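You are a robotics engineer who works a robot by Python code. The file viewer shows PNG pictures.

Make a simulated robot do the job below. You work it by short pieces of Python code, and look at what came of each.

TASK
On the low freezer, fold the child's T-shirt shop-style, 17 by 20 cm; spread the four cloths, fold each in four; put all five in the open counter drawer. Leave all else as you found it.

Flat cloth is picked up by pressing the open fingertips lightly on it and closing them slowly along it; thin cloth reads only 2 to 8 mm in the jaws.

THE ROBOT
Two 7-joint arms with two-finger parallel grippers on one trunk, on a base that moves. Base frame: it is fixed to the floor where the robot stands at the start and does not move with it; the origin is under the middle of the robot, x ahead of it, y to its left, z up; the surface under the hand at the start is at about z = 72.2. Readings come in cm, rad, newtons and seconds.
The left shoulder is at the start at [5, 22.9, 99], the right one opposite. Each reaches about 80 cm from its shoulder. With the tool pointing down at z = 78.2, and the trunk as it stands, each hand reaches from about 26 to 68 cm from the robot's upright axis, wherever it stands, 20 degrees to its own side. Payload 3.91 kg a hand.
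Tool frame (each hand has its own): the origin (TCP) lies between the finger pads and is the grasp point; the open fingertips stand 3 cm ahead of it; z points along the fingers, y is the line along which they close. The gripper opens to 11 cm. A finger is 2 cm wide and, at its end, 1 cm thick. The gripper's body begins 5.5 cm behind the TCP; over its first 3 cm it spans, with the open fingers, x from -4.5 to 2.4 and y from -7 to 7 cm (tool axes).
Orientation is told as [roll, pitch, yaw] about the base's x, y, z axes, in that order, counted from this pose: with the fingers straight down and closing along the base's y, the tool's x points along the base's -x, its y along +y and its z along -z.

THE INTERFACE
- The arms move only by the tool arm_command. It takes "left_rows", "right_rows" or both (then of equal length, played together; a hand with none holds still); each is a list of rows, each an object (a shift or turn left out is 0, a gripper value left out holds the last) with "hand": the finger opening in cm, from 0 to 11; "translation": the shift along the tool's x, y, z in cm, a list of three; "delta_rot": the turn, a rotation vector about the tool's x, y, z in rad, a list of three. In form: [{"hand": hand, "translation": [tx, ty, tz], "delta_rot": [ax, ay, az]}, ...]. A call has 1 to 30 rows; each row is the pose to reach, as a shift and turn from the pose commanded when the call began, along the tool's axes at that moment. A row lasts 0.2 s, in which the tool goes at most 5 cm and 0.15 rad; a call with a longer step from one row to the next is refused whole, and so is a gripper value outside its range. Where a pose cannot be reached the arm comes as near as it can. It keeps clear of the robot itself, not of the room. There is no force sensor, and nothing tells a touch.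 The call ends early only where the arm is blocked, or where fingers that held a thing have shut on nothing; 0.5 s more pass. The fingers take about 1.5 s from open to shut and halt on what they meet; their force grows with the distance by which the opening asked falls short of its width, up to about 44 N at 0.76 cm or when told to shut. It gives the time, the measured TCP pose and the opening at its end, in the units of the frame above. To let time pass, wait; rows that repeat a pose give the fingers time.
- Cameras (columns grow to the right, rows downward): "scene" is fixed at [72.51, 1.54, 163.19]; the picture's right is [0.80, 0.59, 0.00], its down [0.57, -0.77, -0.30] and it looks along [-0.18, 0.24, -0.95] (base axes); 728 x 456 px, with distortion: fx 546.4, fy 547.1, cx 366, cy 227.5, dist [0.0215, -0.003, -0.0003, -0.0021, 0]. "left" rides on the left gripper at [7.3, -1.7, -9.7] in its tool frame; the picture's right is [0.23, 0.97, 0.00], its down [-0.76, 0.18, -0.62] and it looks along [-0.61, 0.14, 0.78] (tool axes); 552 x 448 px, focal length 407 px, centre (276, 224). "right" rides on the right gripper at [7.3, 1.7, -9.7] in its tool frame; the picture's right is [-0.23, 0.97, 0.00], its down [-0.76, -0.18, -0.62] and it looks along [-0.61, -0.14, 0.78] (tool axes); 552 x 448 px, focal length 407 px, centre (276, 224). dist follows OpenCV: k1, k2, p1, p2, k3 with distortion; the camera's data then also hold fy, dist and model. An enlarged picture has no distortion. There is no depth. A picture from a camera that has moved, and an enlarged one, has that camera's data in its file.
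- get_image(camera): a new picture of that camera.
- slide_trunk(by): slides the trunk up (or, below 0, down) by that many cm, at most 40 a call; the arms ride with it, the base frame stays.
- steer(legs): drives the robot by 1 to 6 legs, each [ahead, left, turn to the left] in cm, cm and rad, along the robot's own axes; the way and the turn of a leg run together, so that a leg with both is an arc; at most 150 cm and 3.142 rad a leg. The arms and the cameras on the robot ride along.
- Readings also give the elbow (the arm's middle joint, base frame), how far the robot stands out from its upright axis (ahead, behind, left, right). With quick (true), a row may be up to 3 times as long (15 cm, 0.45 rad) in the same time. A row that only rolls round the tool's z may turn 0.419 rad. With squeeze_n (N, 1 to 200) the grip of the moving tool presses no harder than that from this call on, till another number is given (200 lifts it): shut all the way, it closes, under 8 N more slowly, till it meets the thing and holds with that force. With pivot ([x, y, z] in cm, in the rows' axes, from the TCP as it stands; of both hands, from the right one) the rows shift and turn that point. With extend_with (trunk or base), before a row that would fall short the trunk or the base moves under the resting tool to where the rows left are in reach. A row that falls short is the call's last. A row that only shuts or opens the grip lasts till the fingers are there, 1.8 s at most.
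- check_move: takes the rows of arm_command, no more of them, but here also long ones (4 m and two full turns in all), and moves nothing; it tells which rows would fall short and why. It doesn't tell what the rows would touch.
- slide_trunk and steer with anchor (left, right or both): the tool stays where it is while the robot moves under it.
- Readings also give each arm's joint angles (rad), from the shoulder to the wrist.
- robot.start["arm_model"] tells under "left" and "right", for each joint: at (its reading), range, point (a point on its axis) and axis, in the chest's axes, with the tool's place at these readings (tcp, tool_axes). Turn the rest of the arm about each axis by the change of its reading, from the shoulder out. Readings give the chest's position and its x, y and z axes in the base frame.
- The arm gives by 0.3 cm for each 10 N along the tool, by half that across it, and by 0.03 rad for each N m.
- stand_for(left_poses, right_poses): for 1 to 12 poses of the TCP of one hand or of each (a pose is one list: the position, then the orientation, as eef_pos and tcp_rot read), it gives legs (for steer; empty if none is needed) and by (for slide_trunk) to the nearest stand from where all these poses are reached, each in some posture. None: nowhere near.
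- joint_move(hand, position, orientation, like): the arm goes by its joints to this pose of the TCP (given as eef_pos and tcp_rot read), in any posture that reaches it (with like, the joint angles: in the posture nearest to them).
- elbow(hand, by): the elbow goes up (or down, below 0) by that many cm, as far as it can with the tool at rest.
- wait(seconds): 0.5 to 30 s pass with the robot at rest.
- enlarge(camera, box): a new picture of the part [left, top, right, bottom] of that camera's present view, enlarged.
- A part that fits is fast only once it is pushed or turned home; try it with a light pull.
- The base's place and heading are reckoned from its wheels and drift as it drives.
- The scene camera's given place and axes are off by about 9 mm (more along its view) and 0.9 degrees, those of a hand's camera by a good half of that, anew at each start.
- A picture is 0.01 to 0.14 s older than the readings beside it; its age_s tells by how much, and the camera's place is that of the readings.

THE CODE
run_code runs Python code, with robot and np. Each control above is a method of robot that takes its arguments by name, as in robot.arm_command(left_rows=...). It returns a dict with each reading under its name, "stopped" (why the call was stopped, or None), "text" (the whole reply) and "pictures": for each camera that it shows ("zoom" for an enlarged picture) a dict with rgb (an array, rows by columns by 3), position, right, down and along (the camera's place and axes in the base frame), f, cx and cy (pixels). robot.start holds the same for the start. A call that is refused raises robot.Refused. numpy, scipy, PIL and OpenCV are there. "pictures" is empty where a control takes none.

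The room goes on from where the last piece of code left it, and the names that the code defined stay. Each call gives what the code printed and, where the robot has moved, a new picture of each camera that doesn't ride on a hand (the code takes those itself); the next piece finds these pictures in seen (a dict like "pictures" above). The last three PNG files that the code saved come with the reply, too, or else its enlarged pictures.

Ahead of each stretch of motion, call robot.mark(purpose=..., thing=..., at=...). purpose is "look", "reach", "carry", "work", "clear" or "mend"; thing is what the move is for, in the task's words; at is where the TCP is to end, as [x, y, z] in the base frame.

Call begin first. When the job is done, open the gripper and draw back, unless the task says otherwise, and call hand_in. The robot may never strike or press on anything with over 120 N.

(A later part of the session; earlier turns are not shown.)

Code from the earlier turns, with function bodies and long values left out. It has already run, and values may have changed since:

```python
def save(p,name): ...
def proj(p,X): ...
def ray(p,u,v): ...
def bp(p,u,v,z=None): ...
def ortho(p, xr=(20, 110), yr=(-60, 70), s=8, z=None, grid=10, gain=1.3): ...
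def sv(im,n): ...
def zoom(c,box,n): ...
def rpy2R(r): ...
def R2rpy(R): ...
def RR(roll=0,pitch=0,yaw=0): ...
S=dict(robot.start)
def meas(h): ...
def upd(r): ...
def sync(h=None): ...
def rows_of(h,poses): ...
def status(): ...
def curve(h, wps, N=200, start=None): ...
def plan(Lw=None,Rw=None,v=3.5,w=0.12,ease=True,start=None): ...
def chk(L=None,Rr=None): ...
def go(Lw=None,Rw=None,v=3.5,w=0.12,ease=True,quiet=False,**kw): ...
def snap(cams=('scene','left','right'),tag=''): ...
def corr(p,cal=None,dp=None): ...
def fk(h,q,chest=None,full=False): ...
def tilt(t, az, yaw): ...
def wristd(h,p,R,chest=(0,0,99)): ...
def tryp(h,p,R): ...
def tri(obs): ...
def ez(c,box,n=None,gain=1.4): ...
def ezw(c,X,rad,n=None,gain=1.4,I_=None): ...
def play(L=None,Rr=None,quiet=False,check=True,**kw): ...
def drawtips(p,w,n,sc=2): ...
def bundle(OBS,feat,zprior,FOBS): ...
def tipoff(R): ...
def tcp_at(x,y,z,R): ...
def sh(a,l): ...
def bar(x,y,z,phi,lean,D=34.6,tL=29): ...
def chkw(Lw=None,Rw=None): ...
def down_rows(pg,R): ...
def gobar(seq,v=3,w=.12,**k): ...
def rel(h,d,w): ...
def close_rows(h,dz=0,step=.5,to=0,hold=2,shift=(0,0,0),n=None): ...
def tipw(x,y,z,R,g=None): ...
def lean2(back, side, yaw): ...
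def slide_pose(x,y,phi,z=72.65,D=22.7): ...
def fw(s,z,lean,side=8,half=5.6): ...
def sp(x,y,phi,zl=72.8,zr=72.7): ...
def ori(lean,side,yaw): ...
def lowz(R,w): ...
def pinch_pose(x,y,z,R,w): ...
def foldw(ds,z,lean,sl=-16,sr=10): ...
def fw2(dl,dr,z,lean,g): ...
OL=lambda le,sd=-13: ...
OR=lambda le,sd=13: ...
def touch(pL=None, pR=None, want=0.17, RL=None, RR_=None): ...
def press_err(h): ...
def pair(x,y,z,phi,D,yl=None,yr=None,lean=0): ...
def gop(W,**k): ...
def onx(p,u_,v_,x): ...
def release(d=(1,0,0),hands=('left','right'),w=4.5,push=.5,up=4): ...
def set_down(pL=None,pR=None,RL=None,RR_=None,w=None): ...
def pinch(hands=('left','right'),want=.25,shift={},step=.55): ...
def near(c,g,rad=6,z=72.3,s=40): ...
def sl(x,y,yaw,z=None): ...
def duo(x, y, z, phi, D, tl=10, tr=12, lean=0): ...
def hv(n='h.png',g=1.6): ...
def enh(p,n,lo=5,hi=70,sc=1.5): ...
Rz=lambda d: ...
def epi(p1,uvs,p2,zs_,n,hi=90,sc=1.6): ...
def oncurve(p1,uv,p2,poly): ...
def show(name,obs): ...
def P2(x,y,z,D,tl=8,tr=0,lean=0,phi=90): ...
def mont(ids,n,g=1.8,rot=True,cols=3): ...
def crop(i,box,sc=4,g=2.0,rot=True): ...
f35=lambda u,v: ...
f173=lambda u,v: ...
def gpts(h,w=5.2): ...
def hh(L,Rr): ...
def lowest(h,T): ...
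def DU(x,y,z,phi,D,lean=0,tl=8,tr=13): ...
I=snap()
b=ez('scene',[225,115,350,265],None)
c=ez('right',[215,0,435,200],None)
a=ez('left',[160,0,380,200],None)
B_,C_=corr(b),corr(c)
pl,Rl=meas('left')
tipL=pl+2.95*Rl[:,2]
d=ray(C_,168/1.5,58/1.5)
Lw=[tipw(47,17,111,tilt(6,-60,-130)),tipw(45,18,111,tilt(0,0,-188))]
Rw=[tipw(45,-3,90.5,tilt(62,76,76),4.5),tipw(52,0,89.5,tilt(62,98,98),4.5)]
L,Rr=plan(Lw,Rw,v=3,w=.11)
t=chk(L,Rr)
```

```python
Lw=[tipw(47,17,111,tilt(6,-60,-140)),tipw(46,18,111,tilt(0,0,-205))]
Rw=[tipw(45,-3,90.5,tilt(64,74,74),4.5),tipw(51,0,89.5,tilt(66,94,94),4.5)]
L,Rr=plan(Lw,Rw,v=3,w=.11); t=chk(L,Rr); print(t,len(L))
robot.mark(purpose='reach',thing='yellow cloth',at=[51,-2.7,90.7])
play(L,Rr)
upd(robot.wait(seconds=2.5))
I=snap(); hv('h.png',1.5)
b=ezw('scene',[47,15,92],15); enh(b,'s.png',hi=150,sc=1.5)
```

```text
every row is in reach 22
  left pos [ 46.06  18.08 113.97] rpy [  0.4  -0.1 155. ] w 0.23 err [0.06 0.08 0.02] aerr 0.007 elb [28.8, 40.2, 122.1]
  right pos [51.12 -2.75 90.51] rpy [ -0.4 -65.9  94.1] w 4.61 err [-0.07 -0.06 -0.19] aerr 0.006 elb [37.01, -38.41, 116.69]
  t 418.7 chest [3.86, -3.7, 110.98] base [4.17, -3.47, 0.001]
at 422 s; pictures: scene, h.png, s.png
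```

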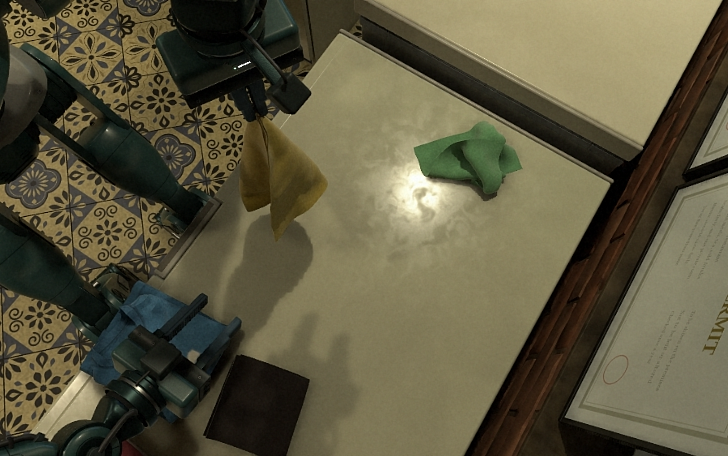

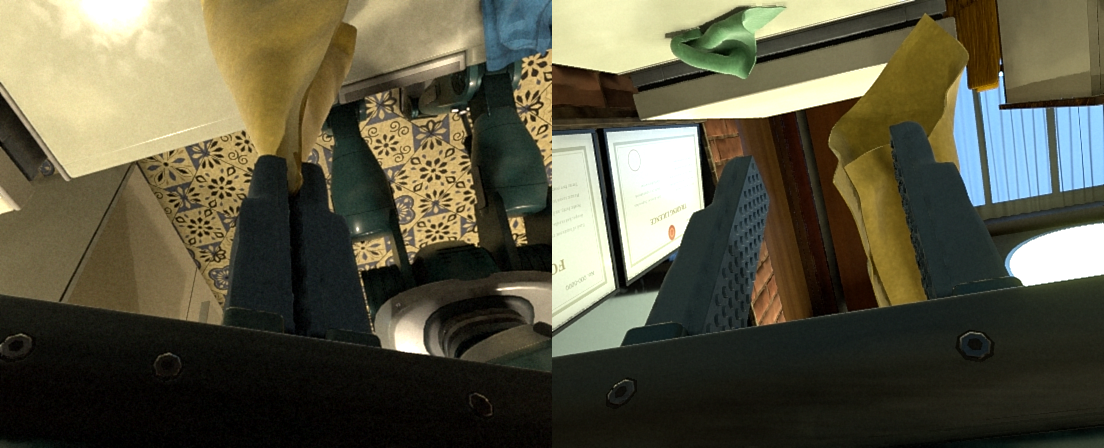

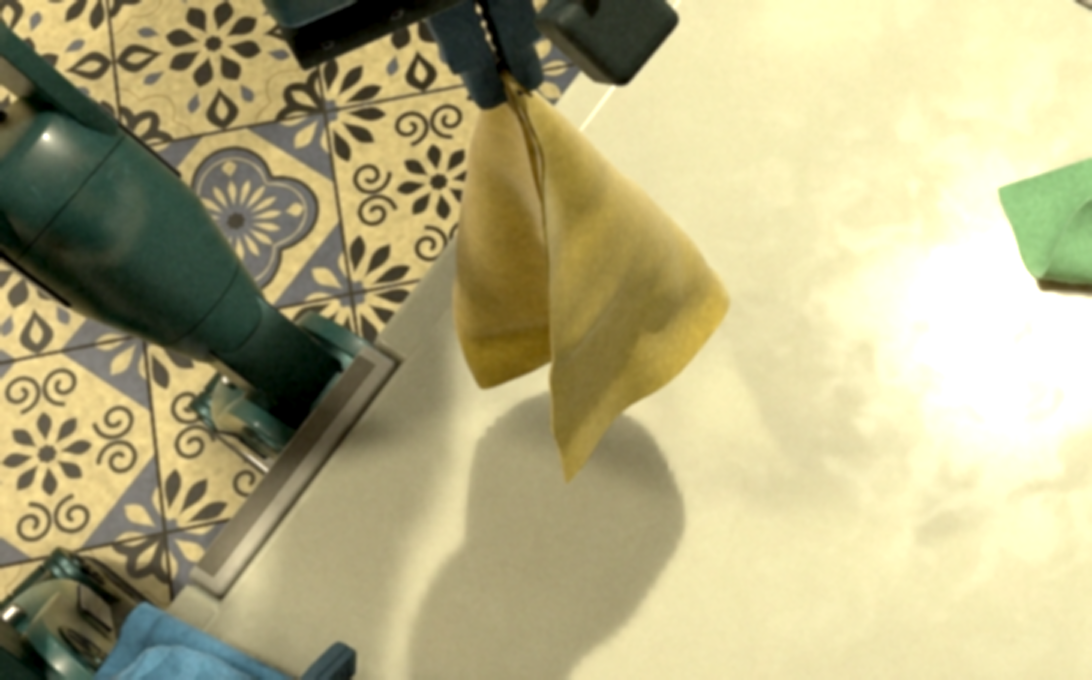

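```python
I=snap()
b=ez('scene',[225,120,345,250],None); enh(b,'s.png',hi=150,sc=1.7)
c=ez('right',[240,60,430,260],None); enh(c,'r.png',hi=130,sc=1.8)
a=ez('left',[180,0,380,200],None); enh(a,'l.png',hi=170,sc=1.0)
```

```text
at 422 s; pictures: s.png, r.png, l.png
```

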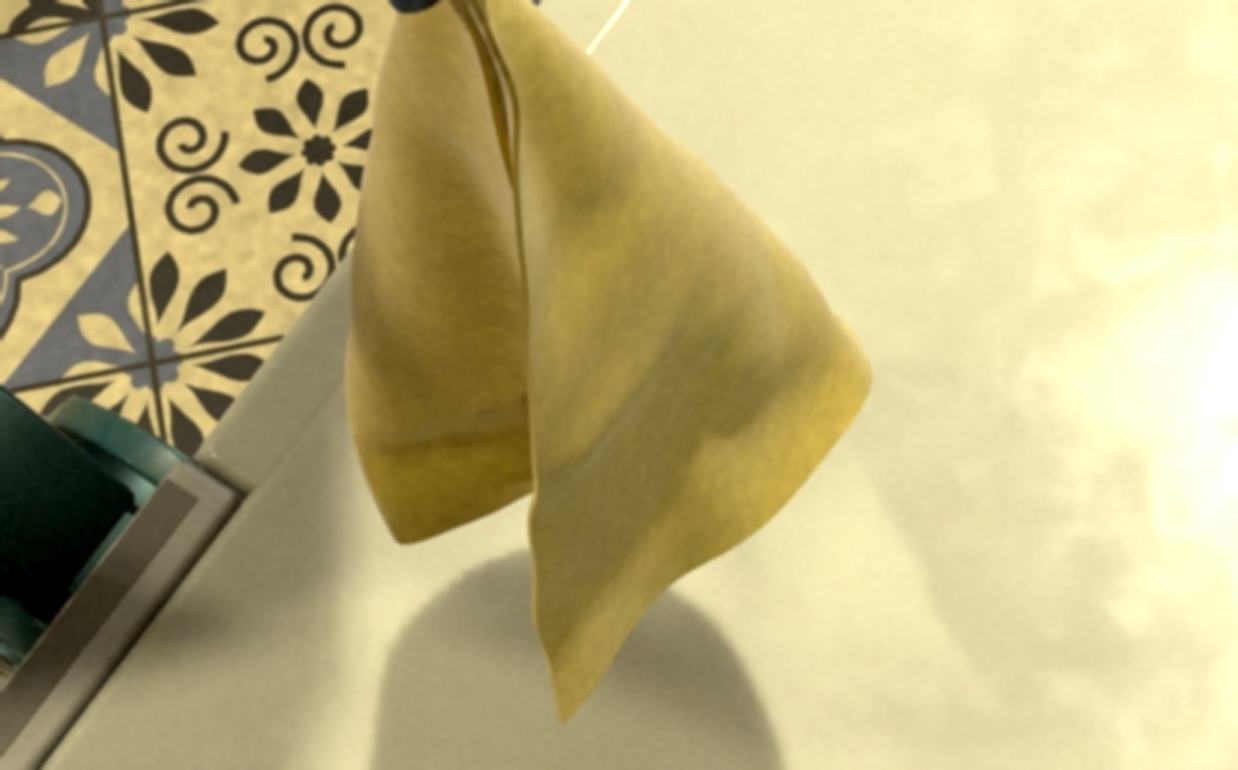

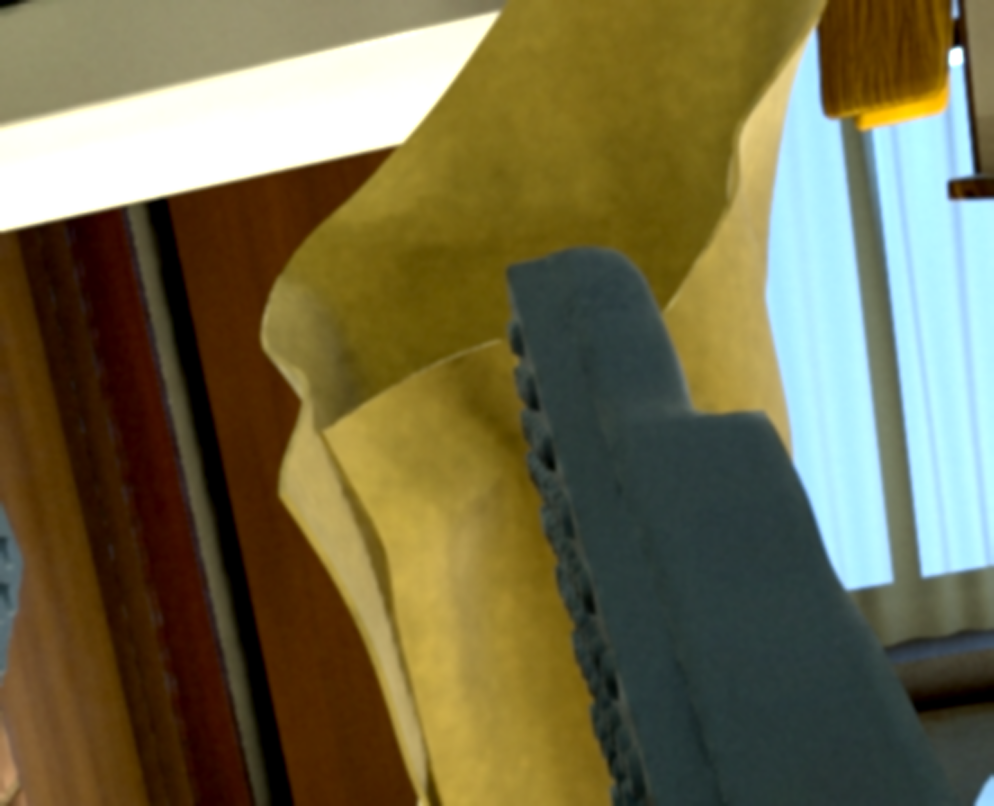

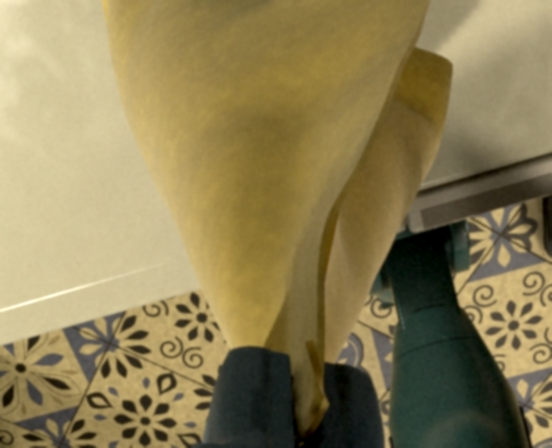

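```python
B_,C_=corr(b),corr(c)
pl,Rl=meas('left'); tipL=pl+2.95*Rl[:,2]
for uv in ((280,492),(322,430),(262,335)):
    X,e=tri([(B_,563/1.7,722/1.7),(C_,uv[0]/1.8,uv[1]/1.8)]); print(uv,np.round(X,2),e,np.linalg.norm(X-tipL))
bottom=[(280/1.8,492/1.8),(302/1.8,402/1.8),(262/1.8,335/1.8),(278/1.8,280/1.8),(400/1.8,145/1.8),(500/1.8,10/1.8)]
side=[(280/1.8,492/1.8),(350/1.8,610/1.8),(400/1.8,730/1.8),(425/1.8,800/1.8)]
for uv in ((610,660),(670,585),(770,520),(871,380)): print('bottom',uv,oncurve(B_,(uv[0]/1.7,uv[1]/1.7),C_,bottom))
for uv in ((535,620),(530,520),(530,400)): print('side',uv,oncurve(B_,(uv[0]/1.7,uv[1]/1.7),C_,side))
d=ray(C_,322/1.8,430/1.8)
for t_ in range(24,36,2):
    X=C_['position']+t_*d; print(t_,np.round(X,1),np.round(proj(B_,X)*1.7),round(np.linalg.norm(X-tipL),1))
```

```text
(280, 492) [51.51 10.71 91.42] [0.16, 0.16] 21.621863410101717
(322, 430) [50.97 10.82 90.55] [0.43, 0.43] 22.24813686969134
(262, 335) [51.09 10.98 89.12] [0.09, 0.09] 23.53850478105173
bottom (610, 660) (array([51.07, 12.74, 89.67]), 0.0)
bottom (670, 585) (array([51.1 , 14.97, 89.96]), 0.0)
bottom (770, 520) (array([51.62, 17.79, 89.39]), 0.17)
bottom (871, 380) (array([51.6 , 21.94, 89.77]), 0.0)
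side (535, 620) (array([50.56, 11.75, 94.33]), 0.0)
side (530, 520) (array([50.08, 12.92, 97.53]), 0.0)
side (530, 400) (array([49.44, 14.84, 98.53]), 0.68)
24 [50.5  9.5 90.5] [496. 744.] 22.7
26 [50.6 11.5 90.7] [552. 676.] 21.8
28 [50.6 13.5 91. ] [607. 609.] 21.1
30 [50.6 15.4 91.2] [661. 542.] 20.5
32 [50.7 17.4 91.4] [716. 475.] 20.1
34 [50.7 19.4 91.6] [770. 409.] 20.0
at 422 s; pictures: none, as the robot has not moved
```

```python
d=ray(corr(I['right']),373,13)
for t_ in range(30,42,2):
    X=I['right']['position']+t_*d; print(t_,np.round(X,1),round(np.linalg.norm(X-tipL),1))
Lw=[tipw(48,17,114,tilt(3,-20,-183)),tipw(50,16,116,tilt(8,-20,-160))]
Rw=[tipw(45,1,88.5,tilt(68,74,74),4.2),tipw(40.5,5,86,tilt(70,55,55),4)]
L,Rr=plan(Lw,Rw,v=2.0,w=.08); t=chk(L,Rr); print(t,len(L),lowest('right',Rr).min())
print(chkw(None,Rw+[tipw(48,16,86,tilt(82,55,55))]))
```

```text
30 [43.8 14.1 82.5] 28.9
32 [43.3 16.  82.1] 29.1
34 [42.9 17.9 81.8] 29.4
36 [42.5 19.9 81.4] 29.9
38 [42.1 21.8 81.1] 30.4
40 [41.6 23.7 80.7] 31.1
every row is in reach 11 81.1
every row is in reach
at 422 s; pictures: scene
```

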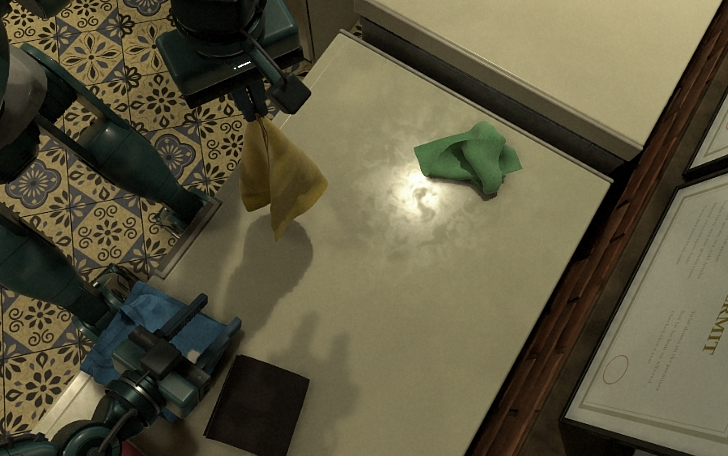

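```python
Lw=[tipw(49,16.5,114,tilt(4,-20,-183)),tipw(52,15,116,tilt(10,-20,-160))]
Rw=[tipw(45,1,88.5,tilt(68,74,74),4.2),tipw(39.5,4.5,86,tilt(70,55,55),4)]
L,Rr=plan(Lw,Rw,v=2.0,w=.08)
robot.mark(purpose='reach',thing='yellow cloth',at=[37.9,2.2,87])
play(L,Rr)
upd(robot.wait(seconds=2.5))
I=snap(); hv('h.png',1.5)
b=ezw('scene',[49,15,92],15); enh(b,'s.png',hi=150,sc=1.3)
enh(I['right'],'r.png',hi=150,sc=2)
```

```text
left pos [ 51.59  15.16 118.9 ] rpy [   6.4    7.3 -159.7] w 0.23 err [ 0.07 -0.02 -0.01] aerr 0.007 elb [29.5, 36.62, 126.39]
  right pos [37.87  2.16 86.78] rpy [  0.1 -70.1  54.6] w 4.01 err [-0.04 -0.07 -0.23] aerr 0.006 elb [25.51, -42.2, 89.9]
  t 424.7 chest [3.86, -3.7, 110.99] base [4.17, -3.47, 0.001]
at 427 s; pictures: scene, h.png, s.png, r.png
```

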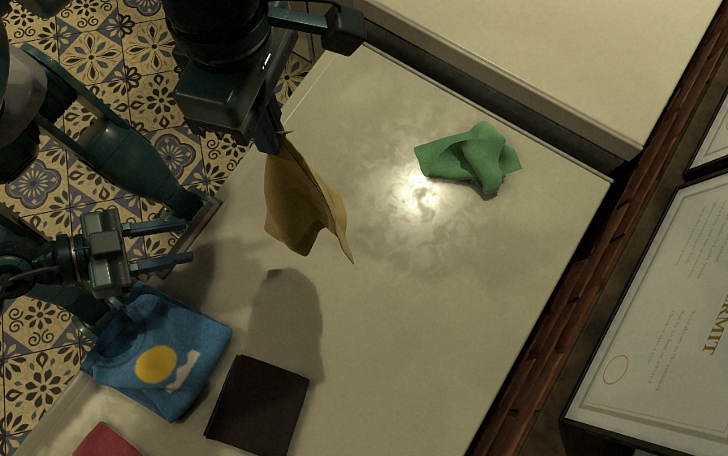

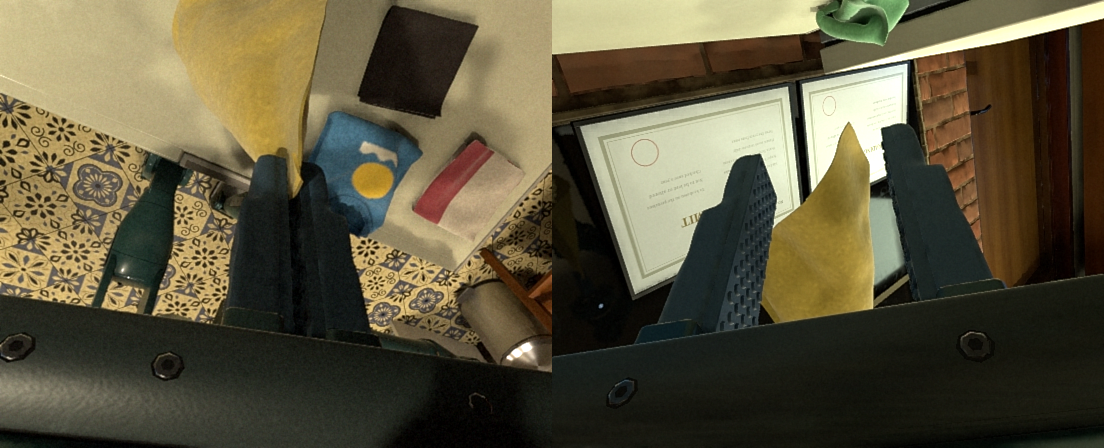

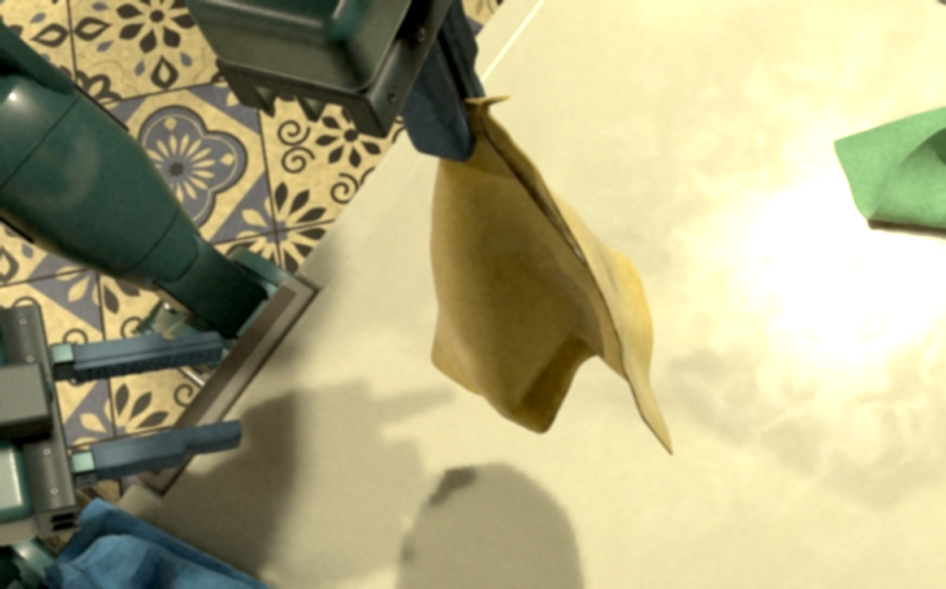

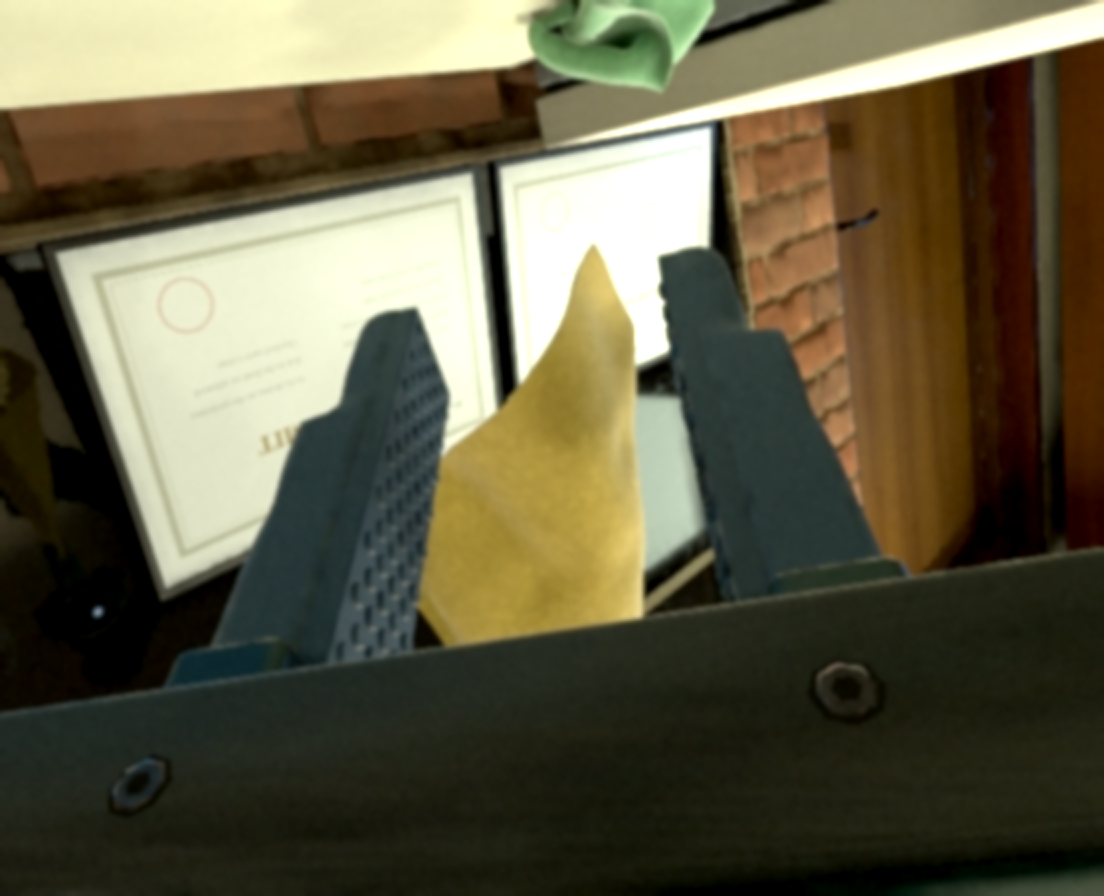

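```python
B_,C_=corr(b),corr(I['right'])
pl,Rl=meas('left'); tipL=pl+2.95*Rl[:,2]
d=ray(C_,297,122)
for t_ in range(18,34,2):
    X=C_['position']+t_*d; print(t_,np.round(X,1),np.round(proj(B_,X)*1.3),round(np.linalg.norm(X-tipL),1))
edgeR=[(297,122),(316,162),(317,210),(321,305)]; edgeL=[(297,122),(278,168),(250,205),(222,228)]
print(oncurve(B_,(432/1.3,358/1.3),C_,edgeR),oncurve(B_,(432/1.3,358/1.3),C_,edgeL))
for uv in ((480,395),(510,418),(545,432)): print(uv,oncurve(B_,(uv[0]/1.3,uv[1]/1.3),C_,edgeL))
c=ez('right',[235,95,355,235],None); enh(c,'r.png',hi=170,sc=1.6)
```

```text
18 [41.   8.1 84.8] [301. 351.] 33.8
20 [42.3  9.7 85. ] [336. 341.] 33.0
22 [43.5 11.2 85.1] [371. 332.] 32.2
24 [44.7 12.8 85.3] [406. 322.] 31.6
26 [45.9 14.4 85.5] [441. 312.] 31.1
28 [47.2 15.9 85.6] [476. 303.] 30.8
30 [48.4 17.5 85.8] [511. 293.] 30.5
32 [49.6 19.1 86. ] [545. 284.] 30.4
(array([46.11, 12.83, 84.99]), 1.15) (array([48.71, 11.49, 89.86]), 0.01)
(480, 395) (array([52.34, 11.34, 91.69]), 0.19)
(510, 418) (array([53.89, 11.77, 91.95]), 0.83)
(545, 432) (array([55.51, 12.52, 92.36]), 1.25)
at 427 s; pictures: r.png
```

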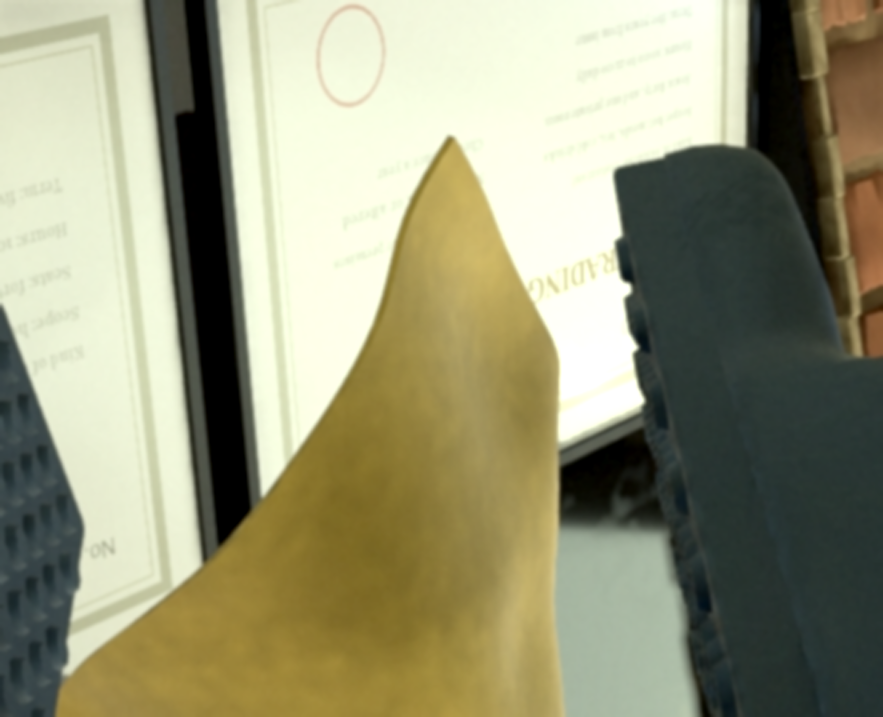

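```python
C1_=corr(c); uv1=(451/1.6,137/1.6)
Rw=[tipw(45.3,10.3,86.3,tilt(82,66,66),3.6)]
L,Rr=plan(None,Rw,v=2.5); print(chk(None,Rr),lowest('right',Rr).min())
robot.mark(purpose='reach',thing='yellow cloth',at=[44,7.6,86.7])
play(None,Rr)
I=snap(); enh(I['right'],'r.png',hi=150,sc=2)
b=ezw('scene',[49,15,92],15); enh(b,'s.png',hi=150,sc=1.3)
```

```text
every row is in reach 78.5
  left pos [ 51.58  15.16 118.89] rpy [   6.3    7.3 -159.8] w 0.23 err [ 0.06 -0.02 -0.02] aerr 0.008 elb [29.5, 36.62, 126.39]
  right pos [44.11  7.64 86.53] rpy [ -2.4 -82.1  68.2] w 3.71 err [-0.    0.01 -0.18] aerr 0.007 elb [28.31, -38.49, 89.91]
  t 428.7 chest [3.86, -3.7, 111.0] base [4.17, -3.47, 0.001]
at 429 s; pictures: scene, r.png, s.png
```

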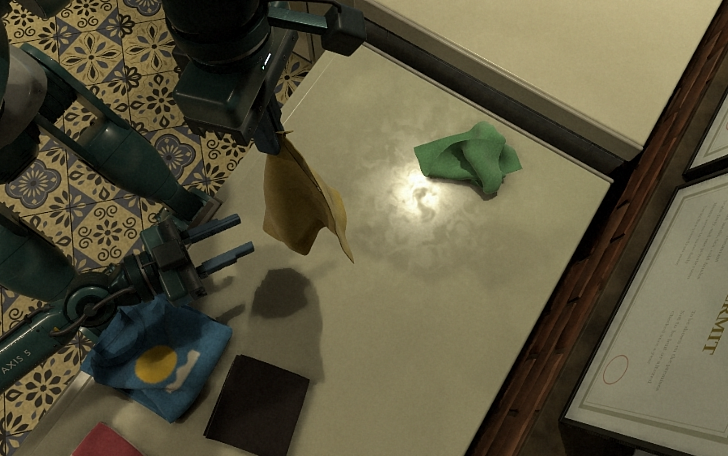

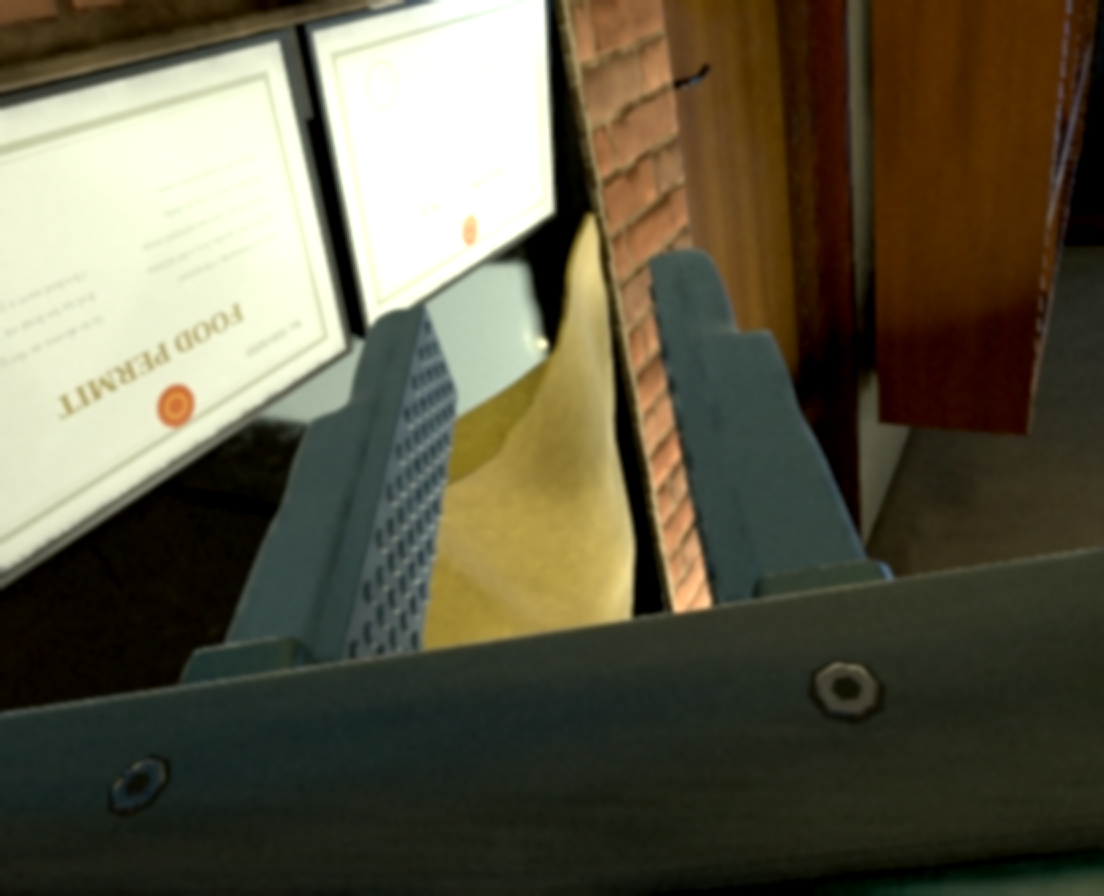

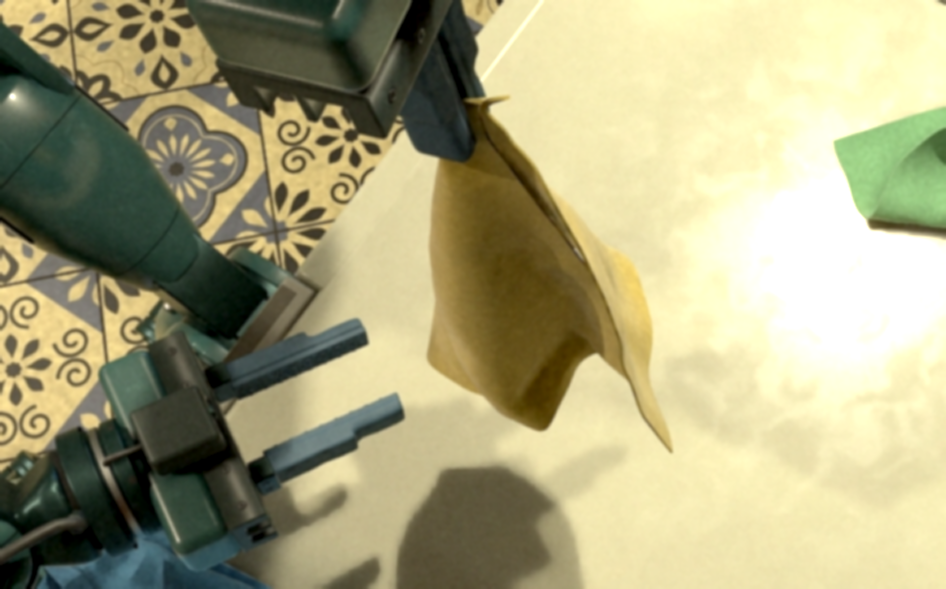

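```python
C2_=corr(I['right']); B_=corr(b)
X,e=tri([(C1_,*uv1),(C2_,591/2,212/2)]); print(X,e,np.linalg.norm(X-tipL))
pr,Rr_=meas('right'); print(Rr_.T@(X-pr))
edge=[(591/2,212/2),(570/2,262/2),(558/2,340/2),(530/2,410/2),(490/2,462/2),(448/2,483/2)]
for uv in ((428,357),(480,394)): print(uv,oncurve(B_,(uv[0]/1.3,uv[1]/1.3),C2_,edge))
for uv in ((408,210),(375,320),(320,420),(250,520)): print(uv,oncurve(C1_,(uv[0]/1.6,uv[1]/1.6),C2_,edge))
print(oncurve(C1_,(557/1.6,355/1.6),C2_,[(591/2,212/2),(606/2,290/2),(617/2,440/2),(634/2,550/2)]))
```

```text
[46.45262658 15.03114921 85.49964995] [0.02, 0.02] 30.98975441020198
[-0.04154055  0.89919643  7.76970574]
(428, 357) (array([48.54, 11.39, 89.92]), 0.0)
(480, 394) (array([51.37, 11.87, 90.98]), 0.97)
(408, 210) (array([46.72, 14.22, 86.23]), 0.0)
(375, 320) (array([46.86, 13.36, 87.38]), 0.01)
(320, 420) (array([47.04, 12.19, 88.3 ]), 0.01)
(250, 520) (array([47.79, 11.37, 89.3 ]), 0.01)
(array([48.64, 19.29, 89.4 ]), 0.01)
at 429 s; pictures: none, as the robot has not moved
```

```python
Rw=[tipw(46.0,12.5,86.6,tilt(84,73,73),3.4),tipw(47.35,17.2,86.8,tilt(85,77,77),3.2)]
L,Rr=plan(None,Rw,v=2.0); print(chk(None,Rr),lowest('right',Rr).min())
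robot.mark(purpose='reach',thing='yellow cloth',at=[46.7,14.3,87])
play(None,Rr)
I=snap(); c=ez('right',[170,90,410,330],None); enh(c,'r.png',hi=150,sc=1.5)
b=ezw('scene',[47,13,88],8); enh(b,'s.png',hi=150,sc=1.3)
```

```text
every row is in reach 78.4
  left pos [ 51.58  15.16 118.89] rpy [   6.3    7.3 -159.8] w 0.23 err [ 0.06 -0.02 -0.02] aerr 0.008 elb [29.5, 36.62, 126.39]
  right pos [46.68 14.34 86.91] rpy [ -2.3 -85.1  79.1] w 3.35 err [-0.01  0.   -0.15] aerr 0.006 elb [33.3, -32.49, 92.8]
  t 430.1 chest [3.86, -3.7, 111.0] base [4.17, -3.47, 0.001]
at 430 s; pictures: scene, r.png, s.png
```

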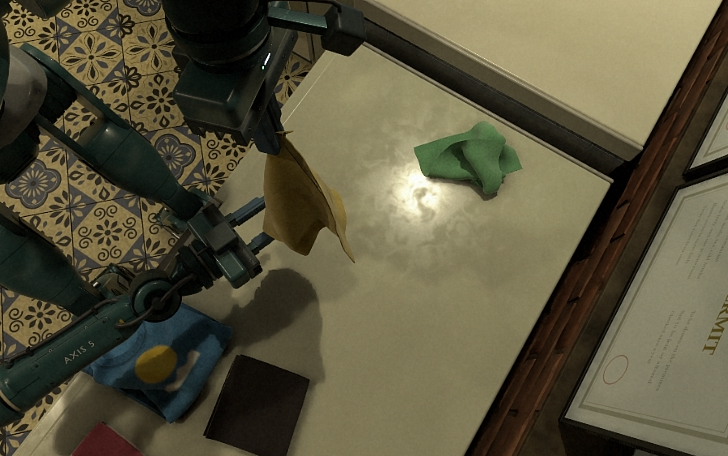

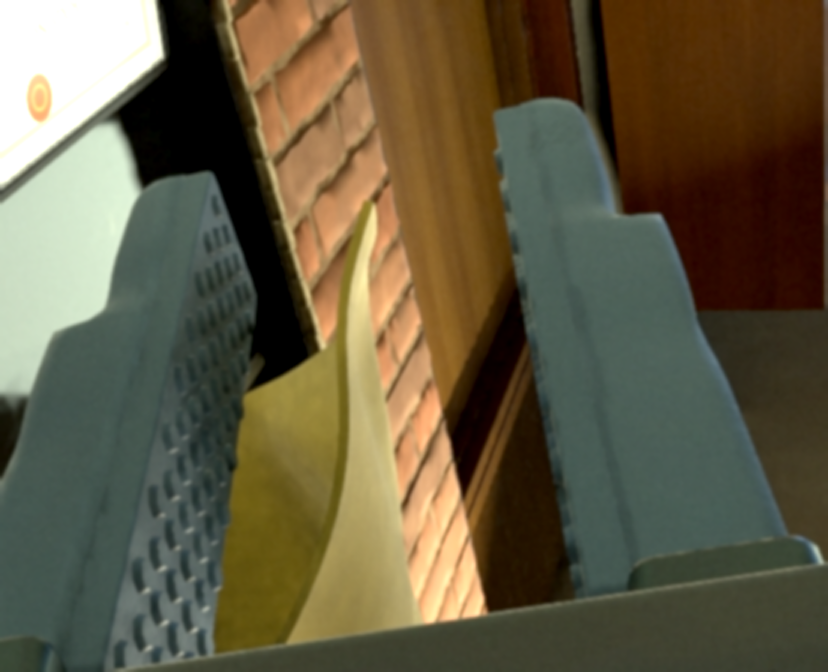

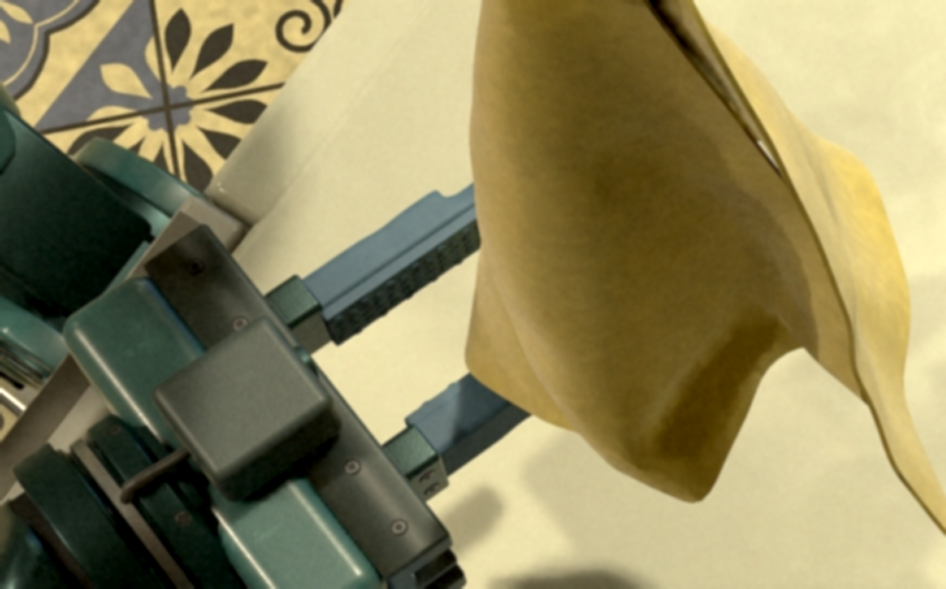

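```python
robot.mark(purpose='work',thing='yellow cloth',at=[49,1,112])
play(None,close_rows('right',step=.7,hold=1))
assert S['right_gripper_width']>.08
Rw=[tipw(47.6,13,91,tilt(72,80,80)),tipw(48.3,6.5,99,tilt(45,85,85)),tipw(49,2,107,tilt(20,90,90)),tipw(49.5,0.5,110.5,tilt(6,90,90))]
Lw=[tipw(52,22,115,tilt(12,-50,-145)),tipw(51.5,27.5,111,tilt(20,-75,-128)),tipw(51,25.5,102,tilt(30,-85,-112)),tipw(50.5,18,94,tilt(40,-88,-100))]
L,Rr=plan(Lw,Rw,v=3,w=.12); t=chk(L,Rr); print(t,len(L),hh(L,Rr).min())
print(np.round([np.linalg.norm(a_[0]+2.95*a_[1][:,2]-b_[0]-2.95*b_[1][:,2]) for a_,b_ in zip(L,Rr)],1))
if 'every row' in t:
    play(L,Rr)
    I=snap(); hv('h.png',1.5)
```

```text
left pos [ 51.58  15.16 118.89] rpy [   6.4    7.3 -159.8] w 0.23 err [ 0.06 -0.02 -0.02] aerr 0.008 elb [29.5, 36.62, 126.39]
  right pos [46.69 14.35 86.9 ] rpy [ -2.4 -85.   79.2] w 0.2 err [ 0.    0.01 -0.16] aerr 0.005 elb [33.31, -32.41, 92.8]
  t 431.8 chest [3.86, -3.7, 111.0] base [4.17, -3.47, 0.001]
every row is in reach 15 19.5
[29.  27.4 26.2 25.3 24.9 24.8 24.4 23.7 23.3 23.7 24.2 24.4 24.3 24.2 24.1]
  left pos [50.46 19.81 96.26] rpy [   9.6  -39.1 -103.4] w 0.23 err [ 0.03 -0.09  0.  ] aerr 0.006 elb [23.83, 46.3, 113.59]
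  right pos [ 49.41   0.21 113.25] rpy [-0.3 -6.  90.1] w 0.2 err [-0.09  0.02 -0.18] aerr 0.005 elb [26.8, -21.42, 135.81]
  t 435.5 chest [3.86, -3.7, 111.01] base [4.17, -3.47, 0.001]
at 436 s; pictures: scene, h.png
```

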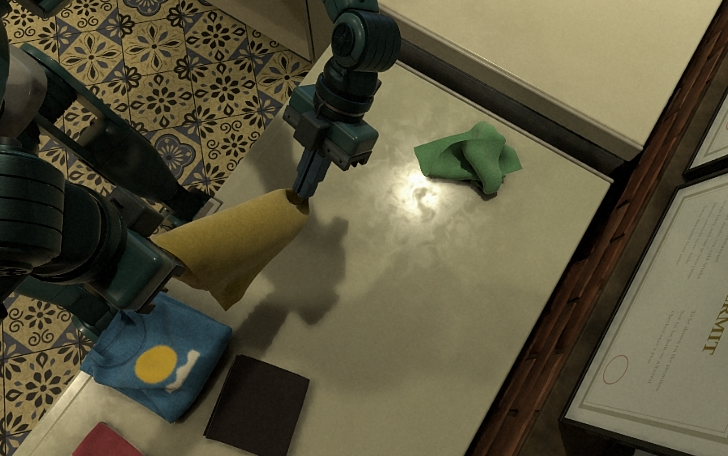

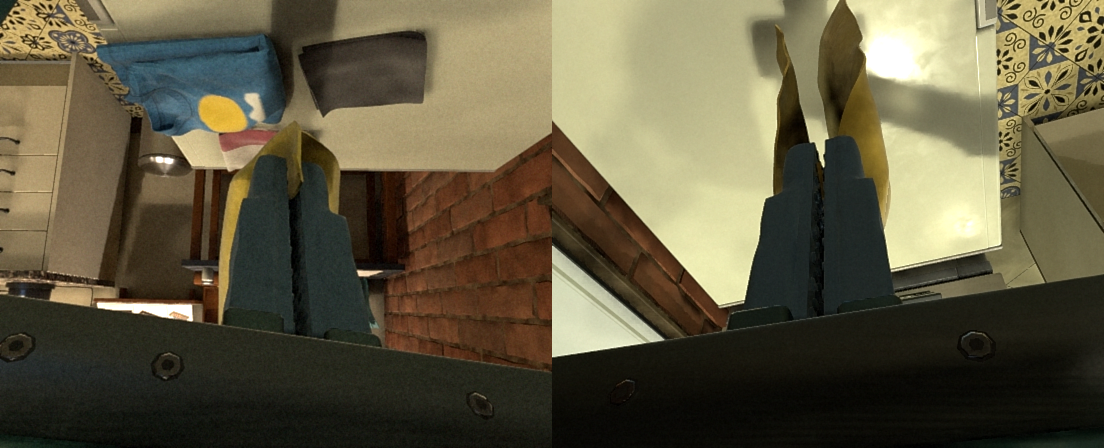

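```python
Lw=[tipw(50.3,13,88.5,tilt(48,-88,-95),0),tipw(50.2,10.5,86.5,tilt(52,-88,-92),0)]
Rw=[tipw(49.7,1.2,111.3,tilt(6,90,90)),tipw(50,2,112,tilt(6,90,90))]
L,Rr=plan(Lw,Rw,v=2.5); L=[(p,R,None) for p,R,g in L]
p,R,_=L[-1]
L+= [(p,R,1.5),(p+[0,.3,.3],R,3.)]; Rr+=[Rr[-1]]*2
L2,_=plan([tipw(50,20,90,tilt(62,-88,-88),3.5)],None,v=2.8,start={'left':(L[-1][0],R,3.)})
L+=L2; Rr+=[Rr[-1]]*len(L2)
t=chk(L,Rr); print(t,len(L),lowest('left',L).min())
if 'every row' in t:
    robot.mark(purpose='work',thing='yellow cloth',at=[50,22.6,91.4])
    play(L,Rr)
    upd(robot.wait(seconds=2))
    I=snap(); hv('h.png',1.5)
    b=ezw('scene',[50,4,92],15); enh(b,'s.png',hi=150,sc=1.3)
```

```text
every row is in reach 13 85.6
  left pos [49.91 22.6  91.36] rpy [  0.3 -62.2 -88.4] w 3.35 err [ 0.   -0.   -0.02] aerr 0.005 elb [21.64, 47.41, 108.4]
  right pos [ 49.9    1.66 114.76] rpy [-0.3 -6.1 90.1] w 0.2 err [-0.1  -0.03 -0.17] aerr 0.005 elb [29.1, -22.2, 134.21]
  t 443.9 chest [3.85, -3.69, 111.04] base [4.17, -3.47, 0.001]
at 446 s; pictures: scene, h.png, s.png
```

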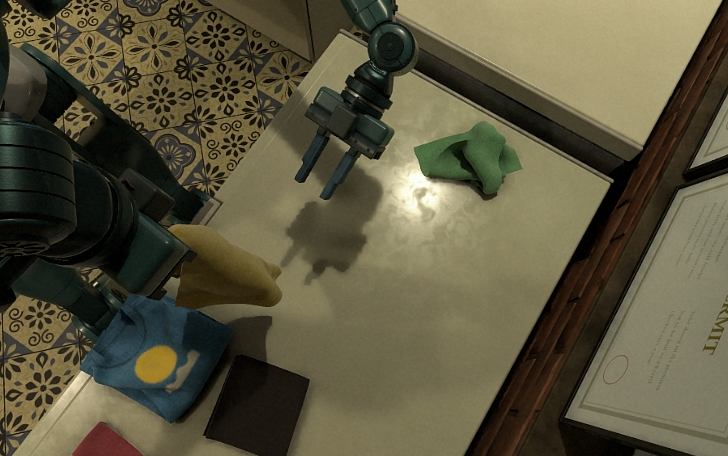

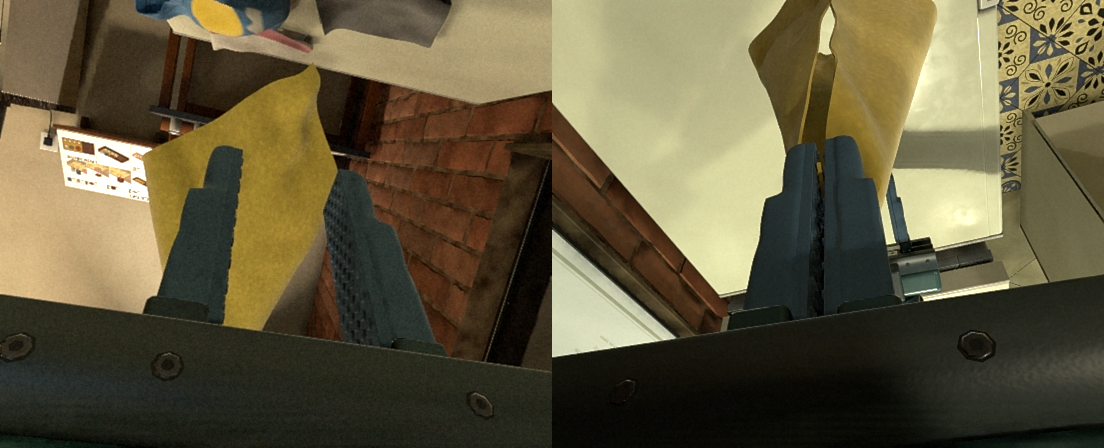

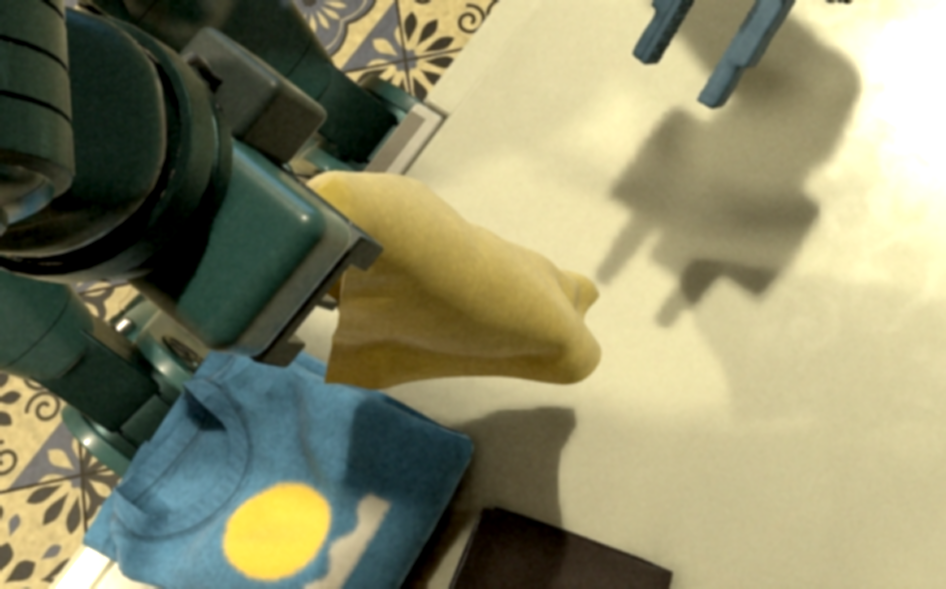

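```python
print(S["right joints allow a turn about the tool's z of"])
I=snap()
b=ez('scene',[160,215,295,320],None); enh(b,'s.png',hi=130,sc=1.6)
c=ez('right',[180,0,400,180],None); enh(c,'r.png',hi=170,sc=1.5)
a=ez('left',[120,40,360,340],None); enh(a,'l.png',hi=150,sc=1.5)
```

```text
[0.698, -5.76]
at 446 s; pictures: s.png, r.png, l.png
```

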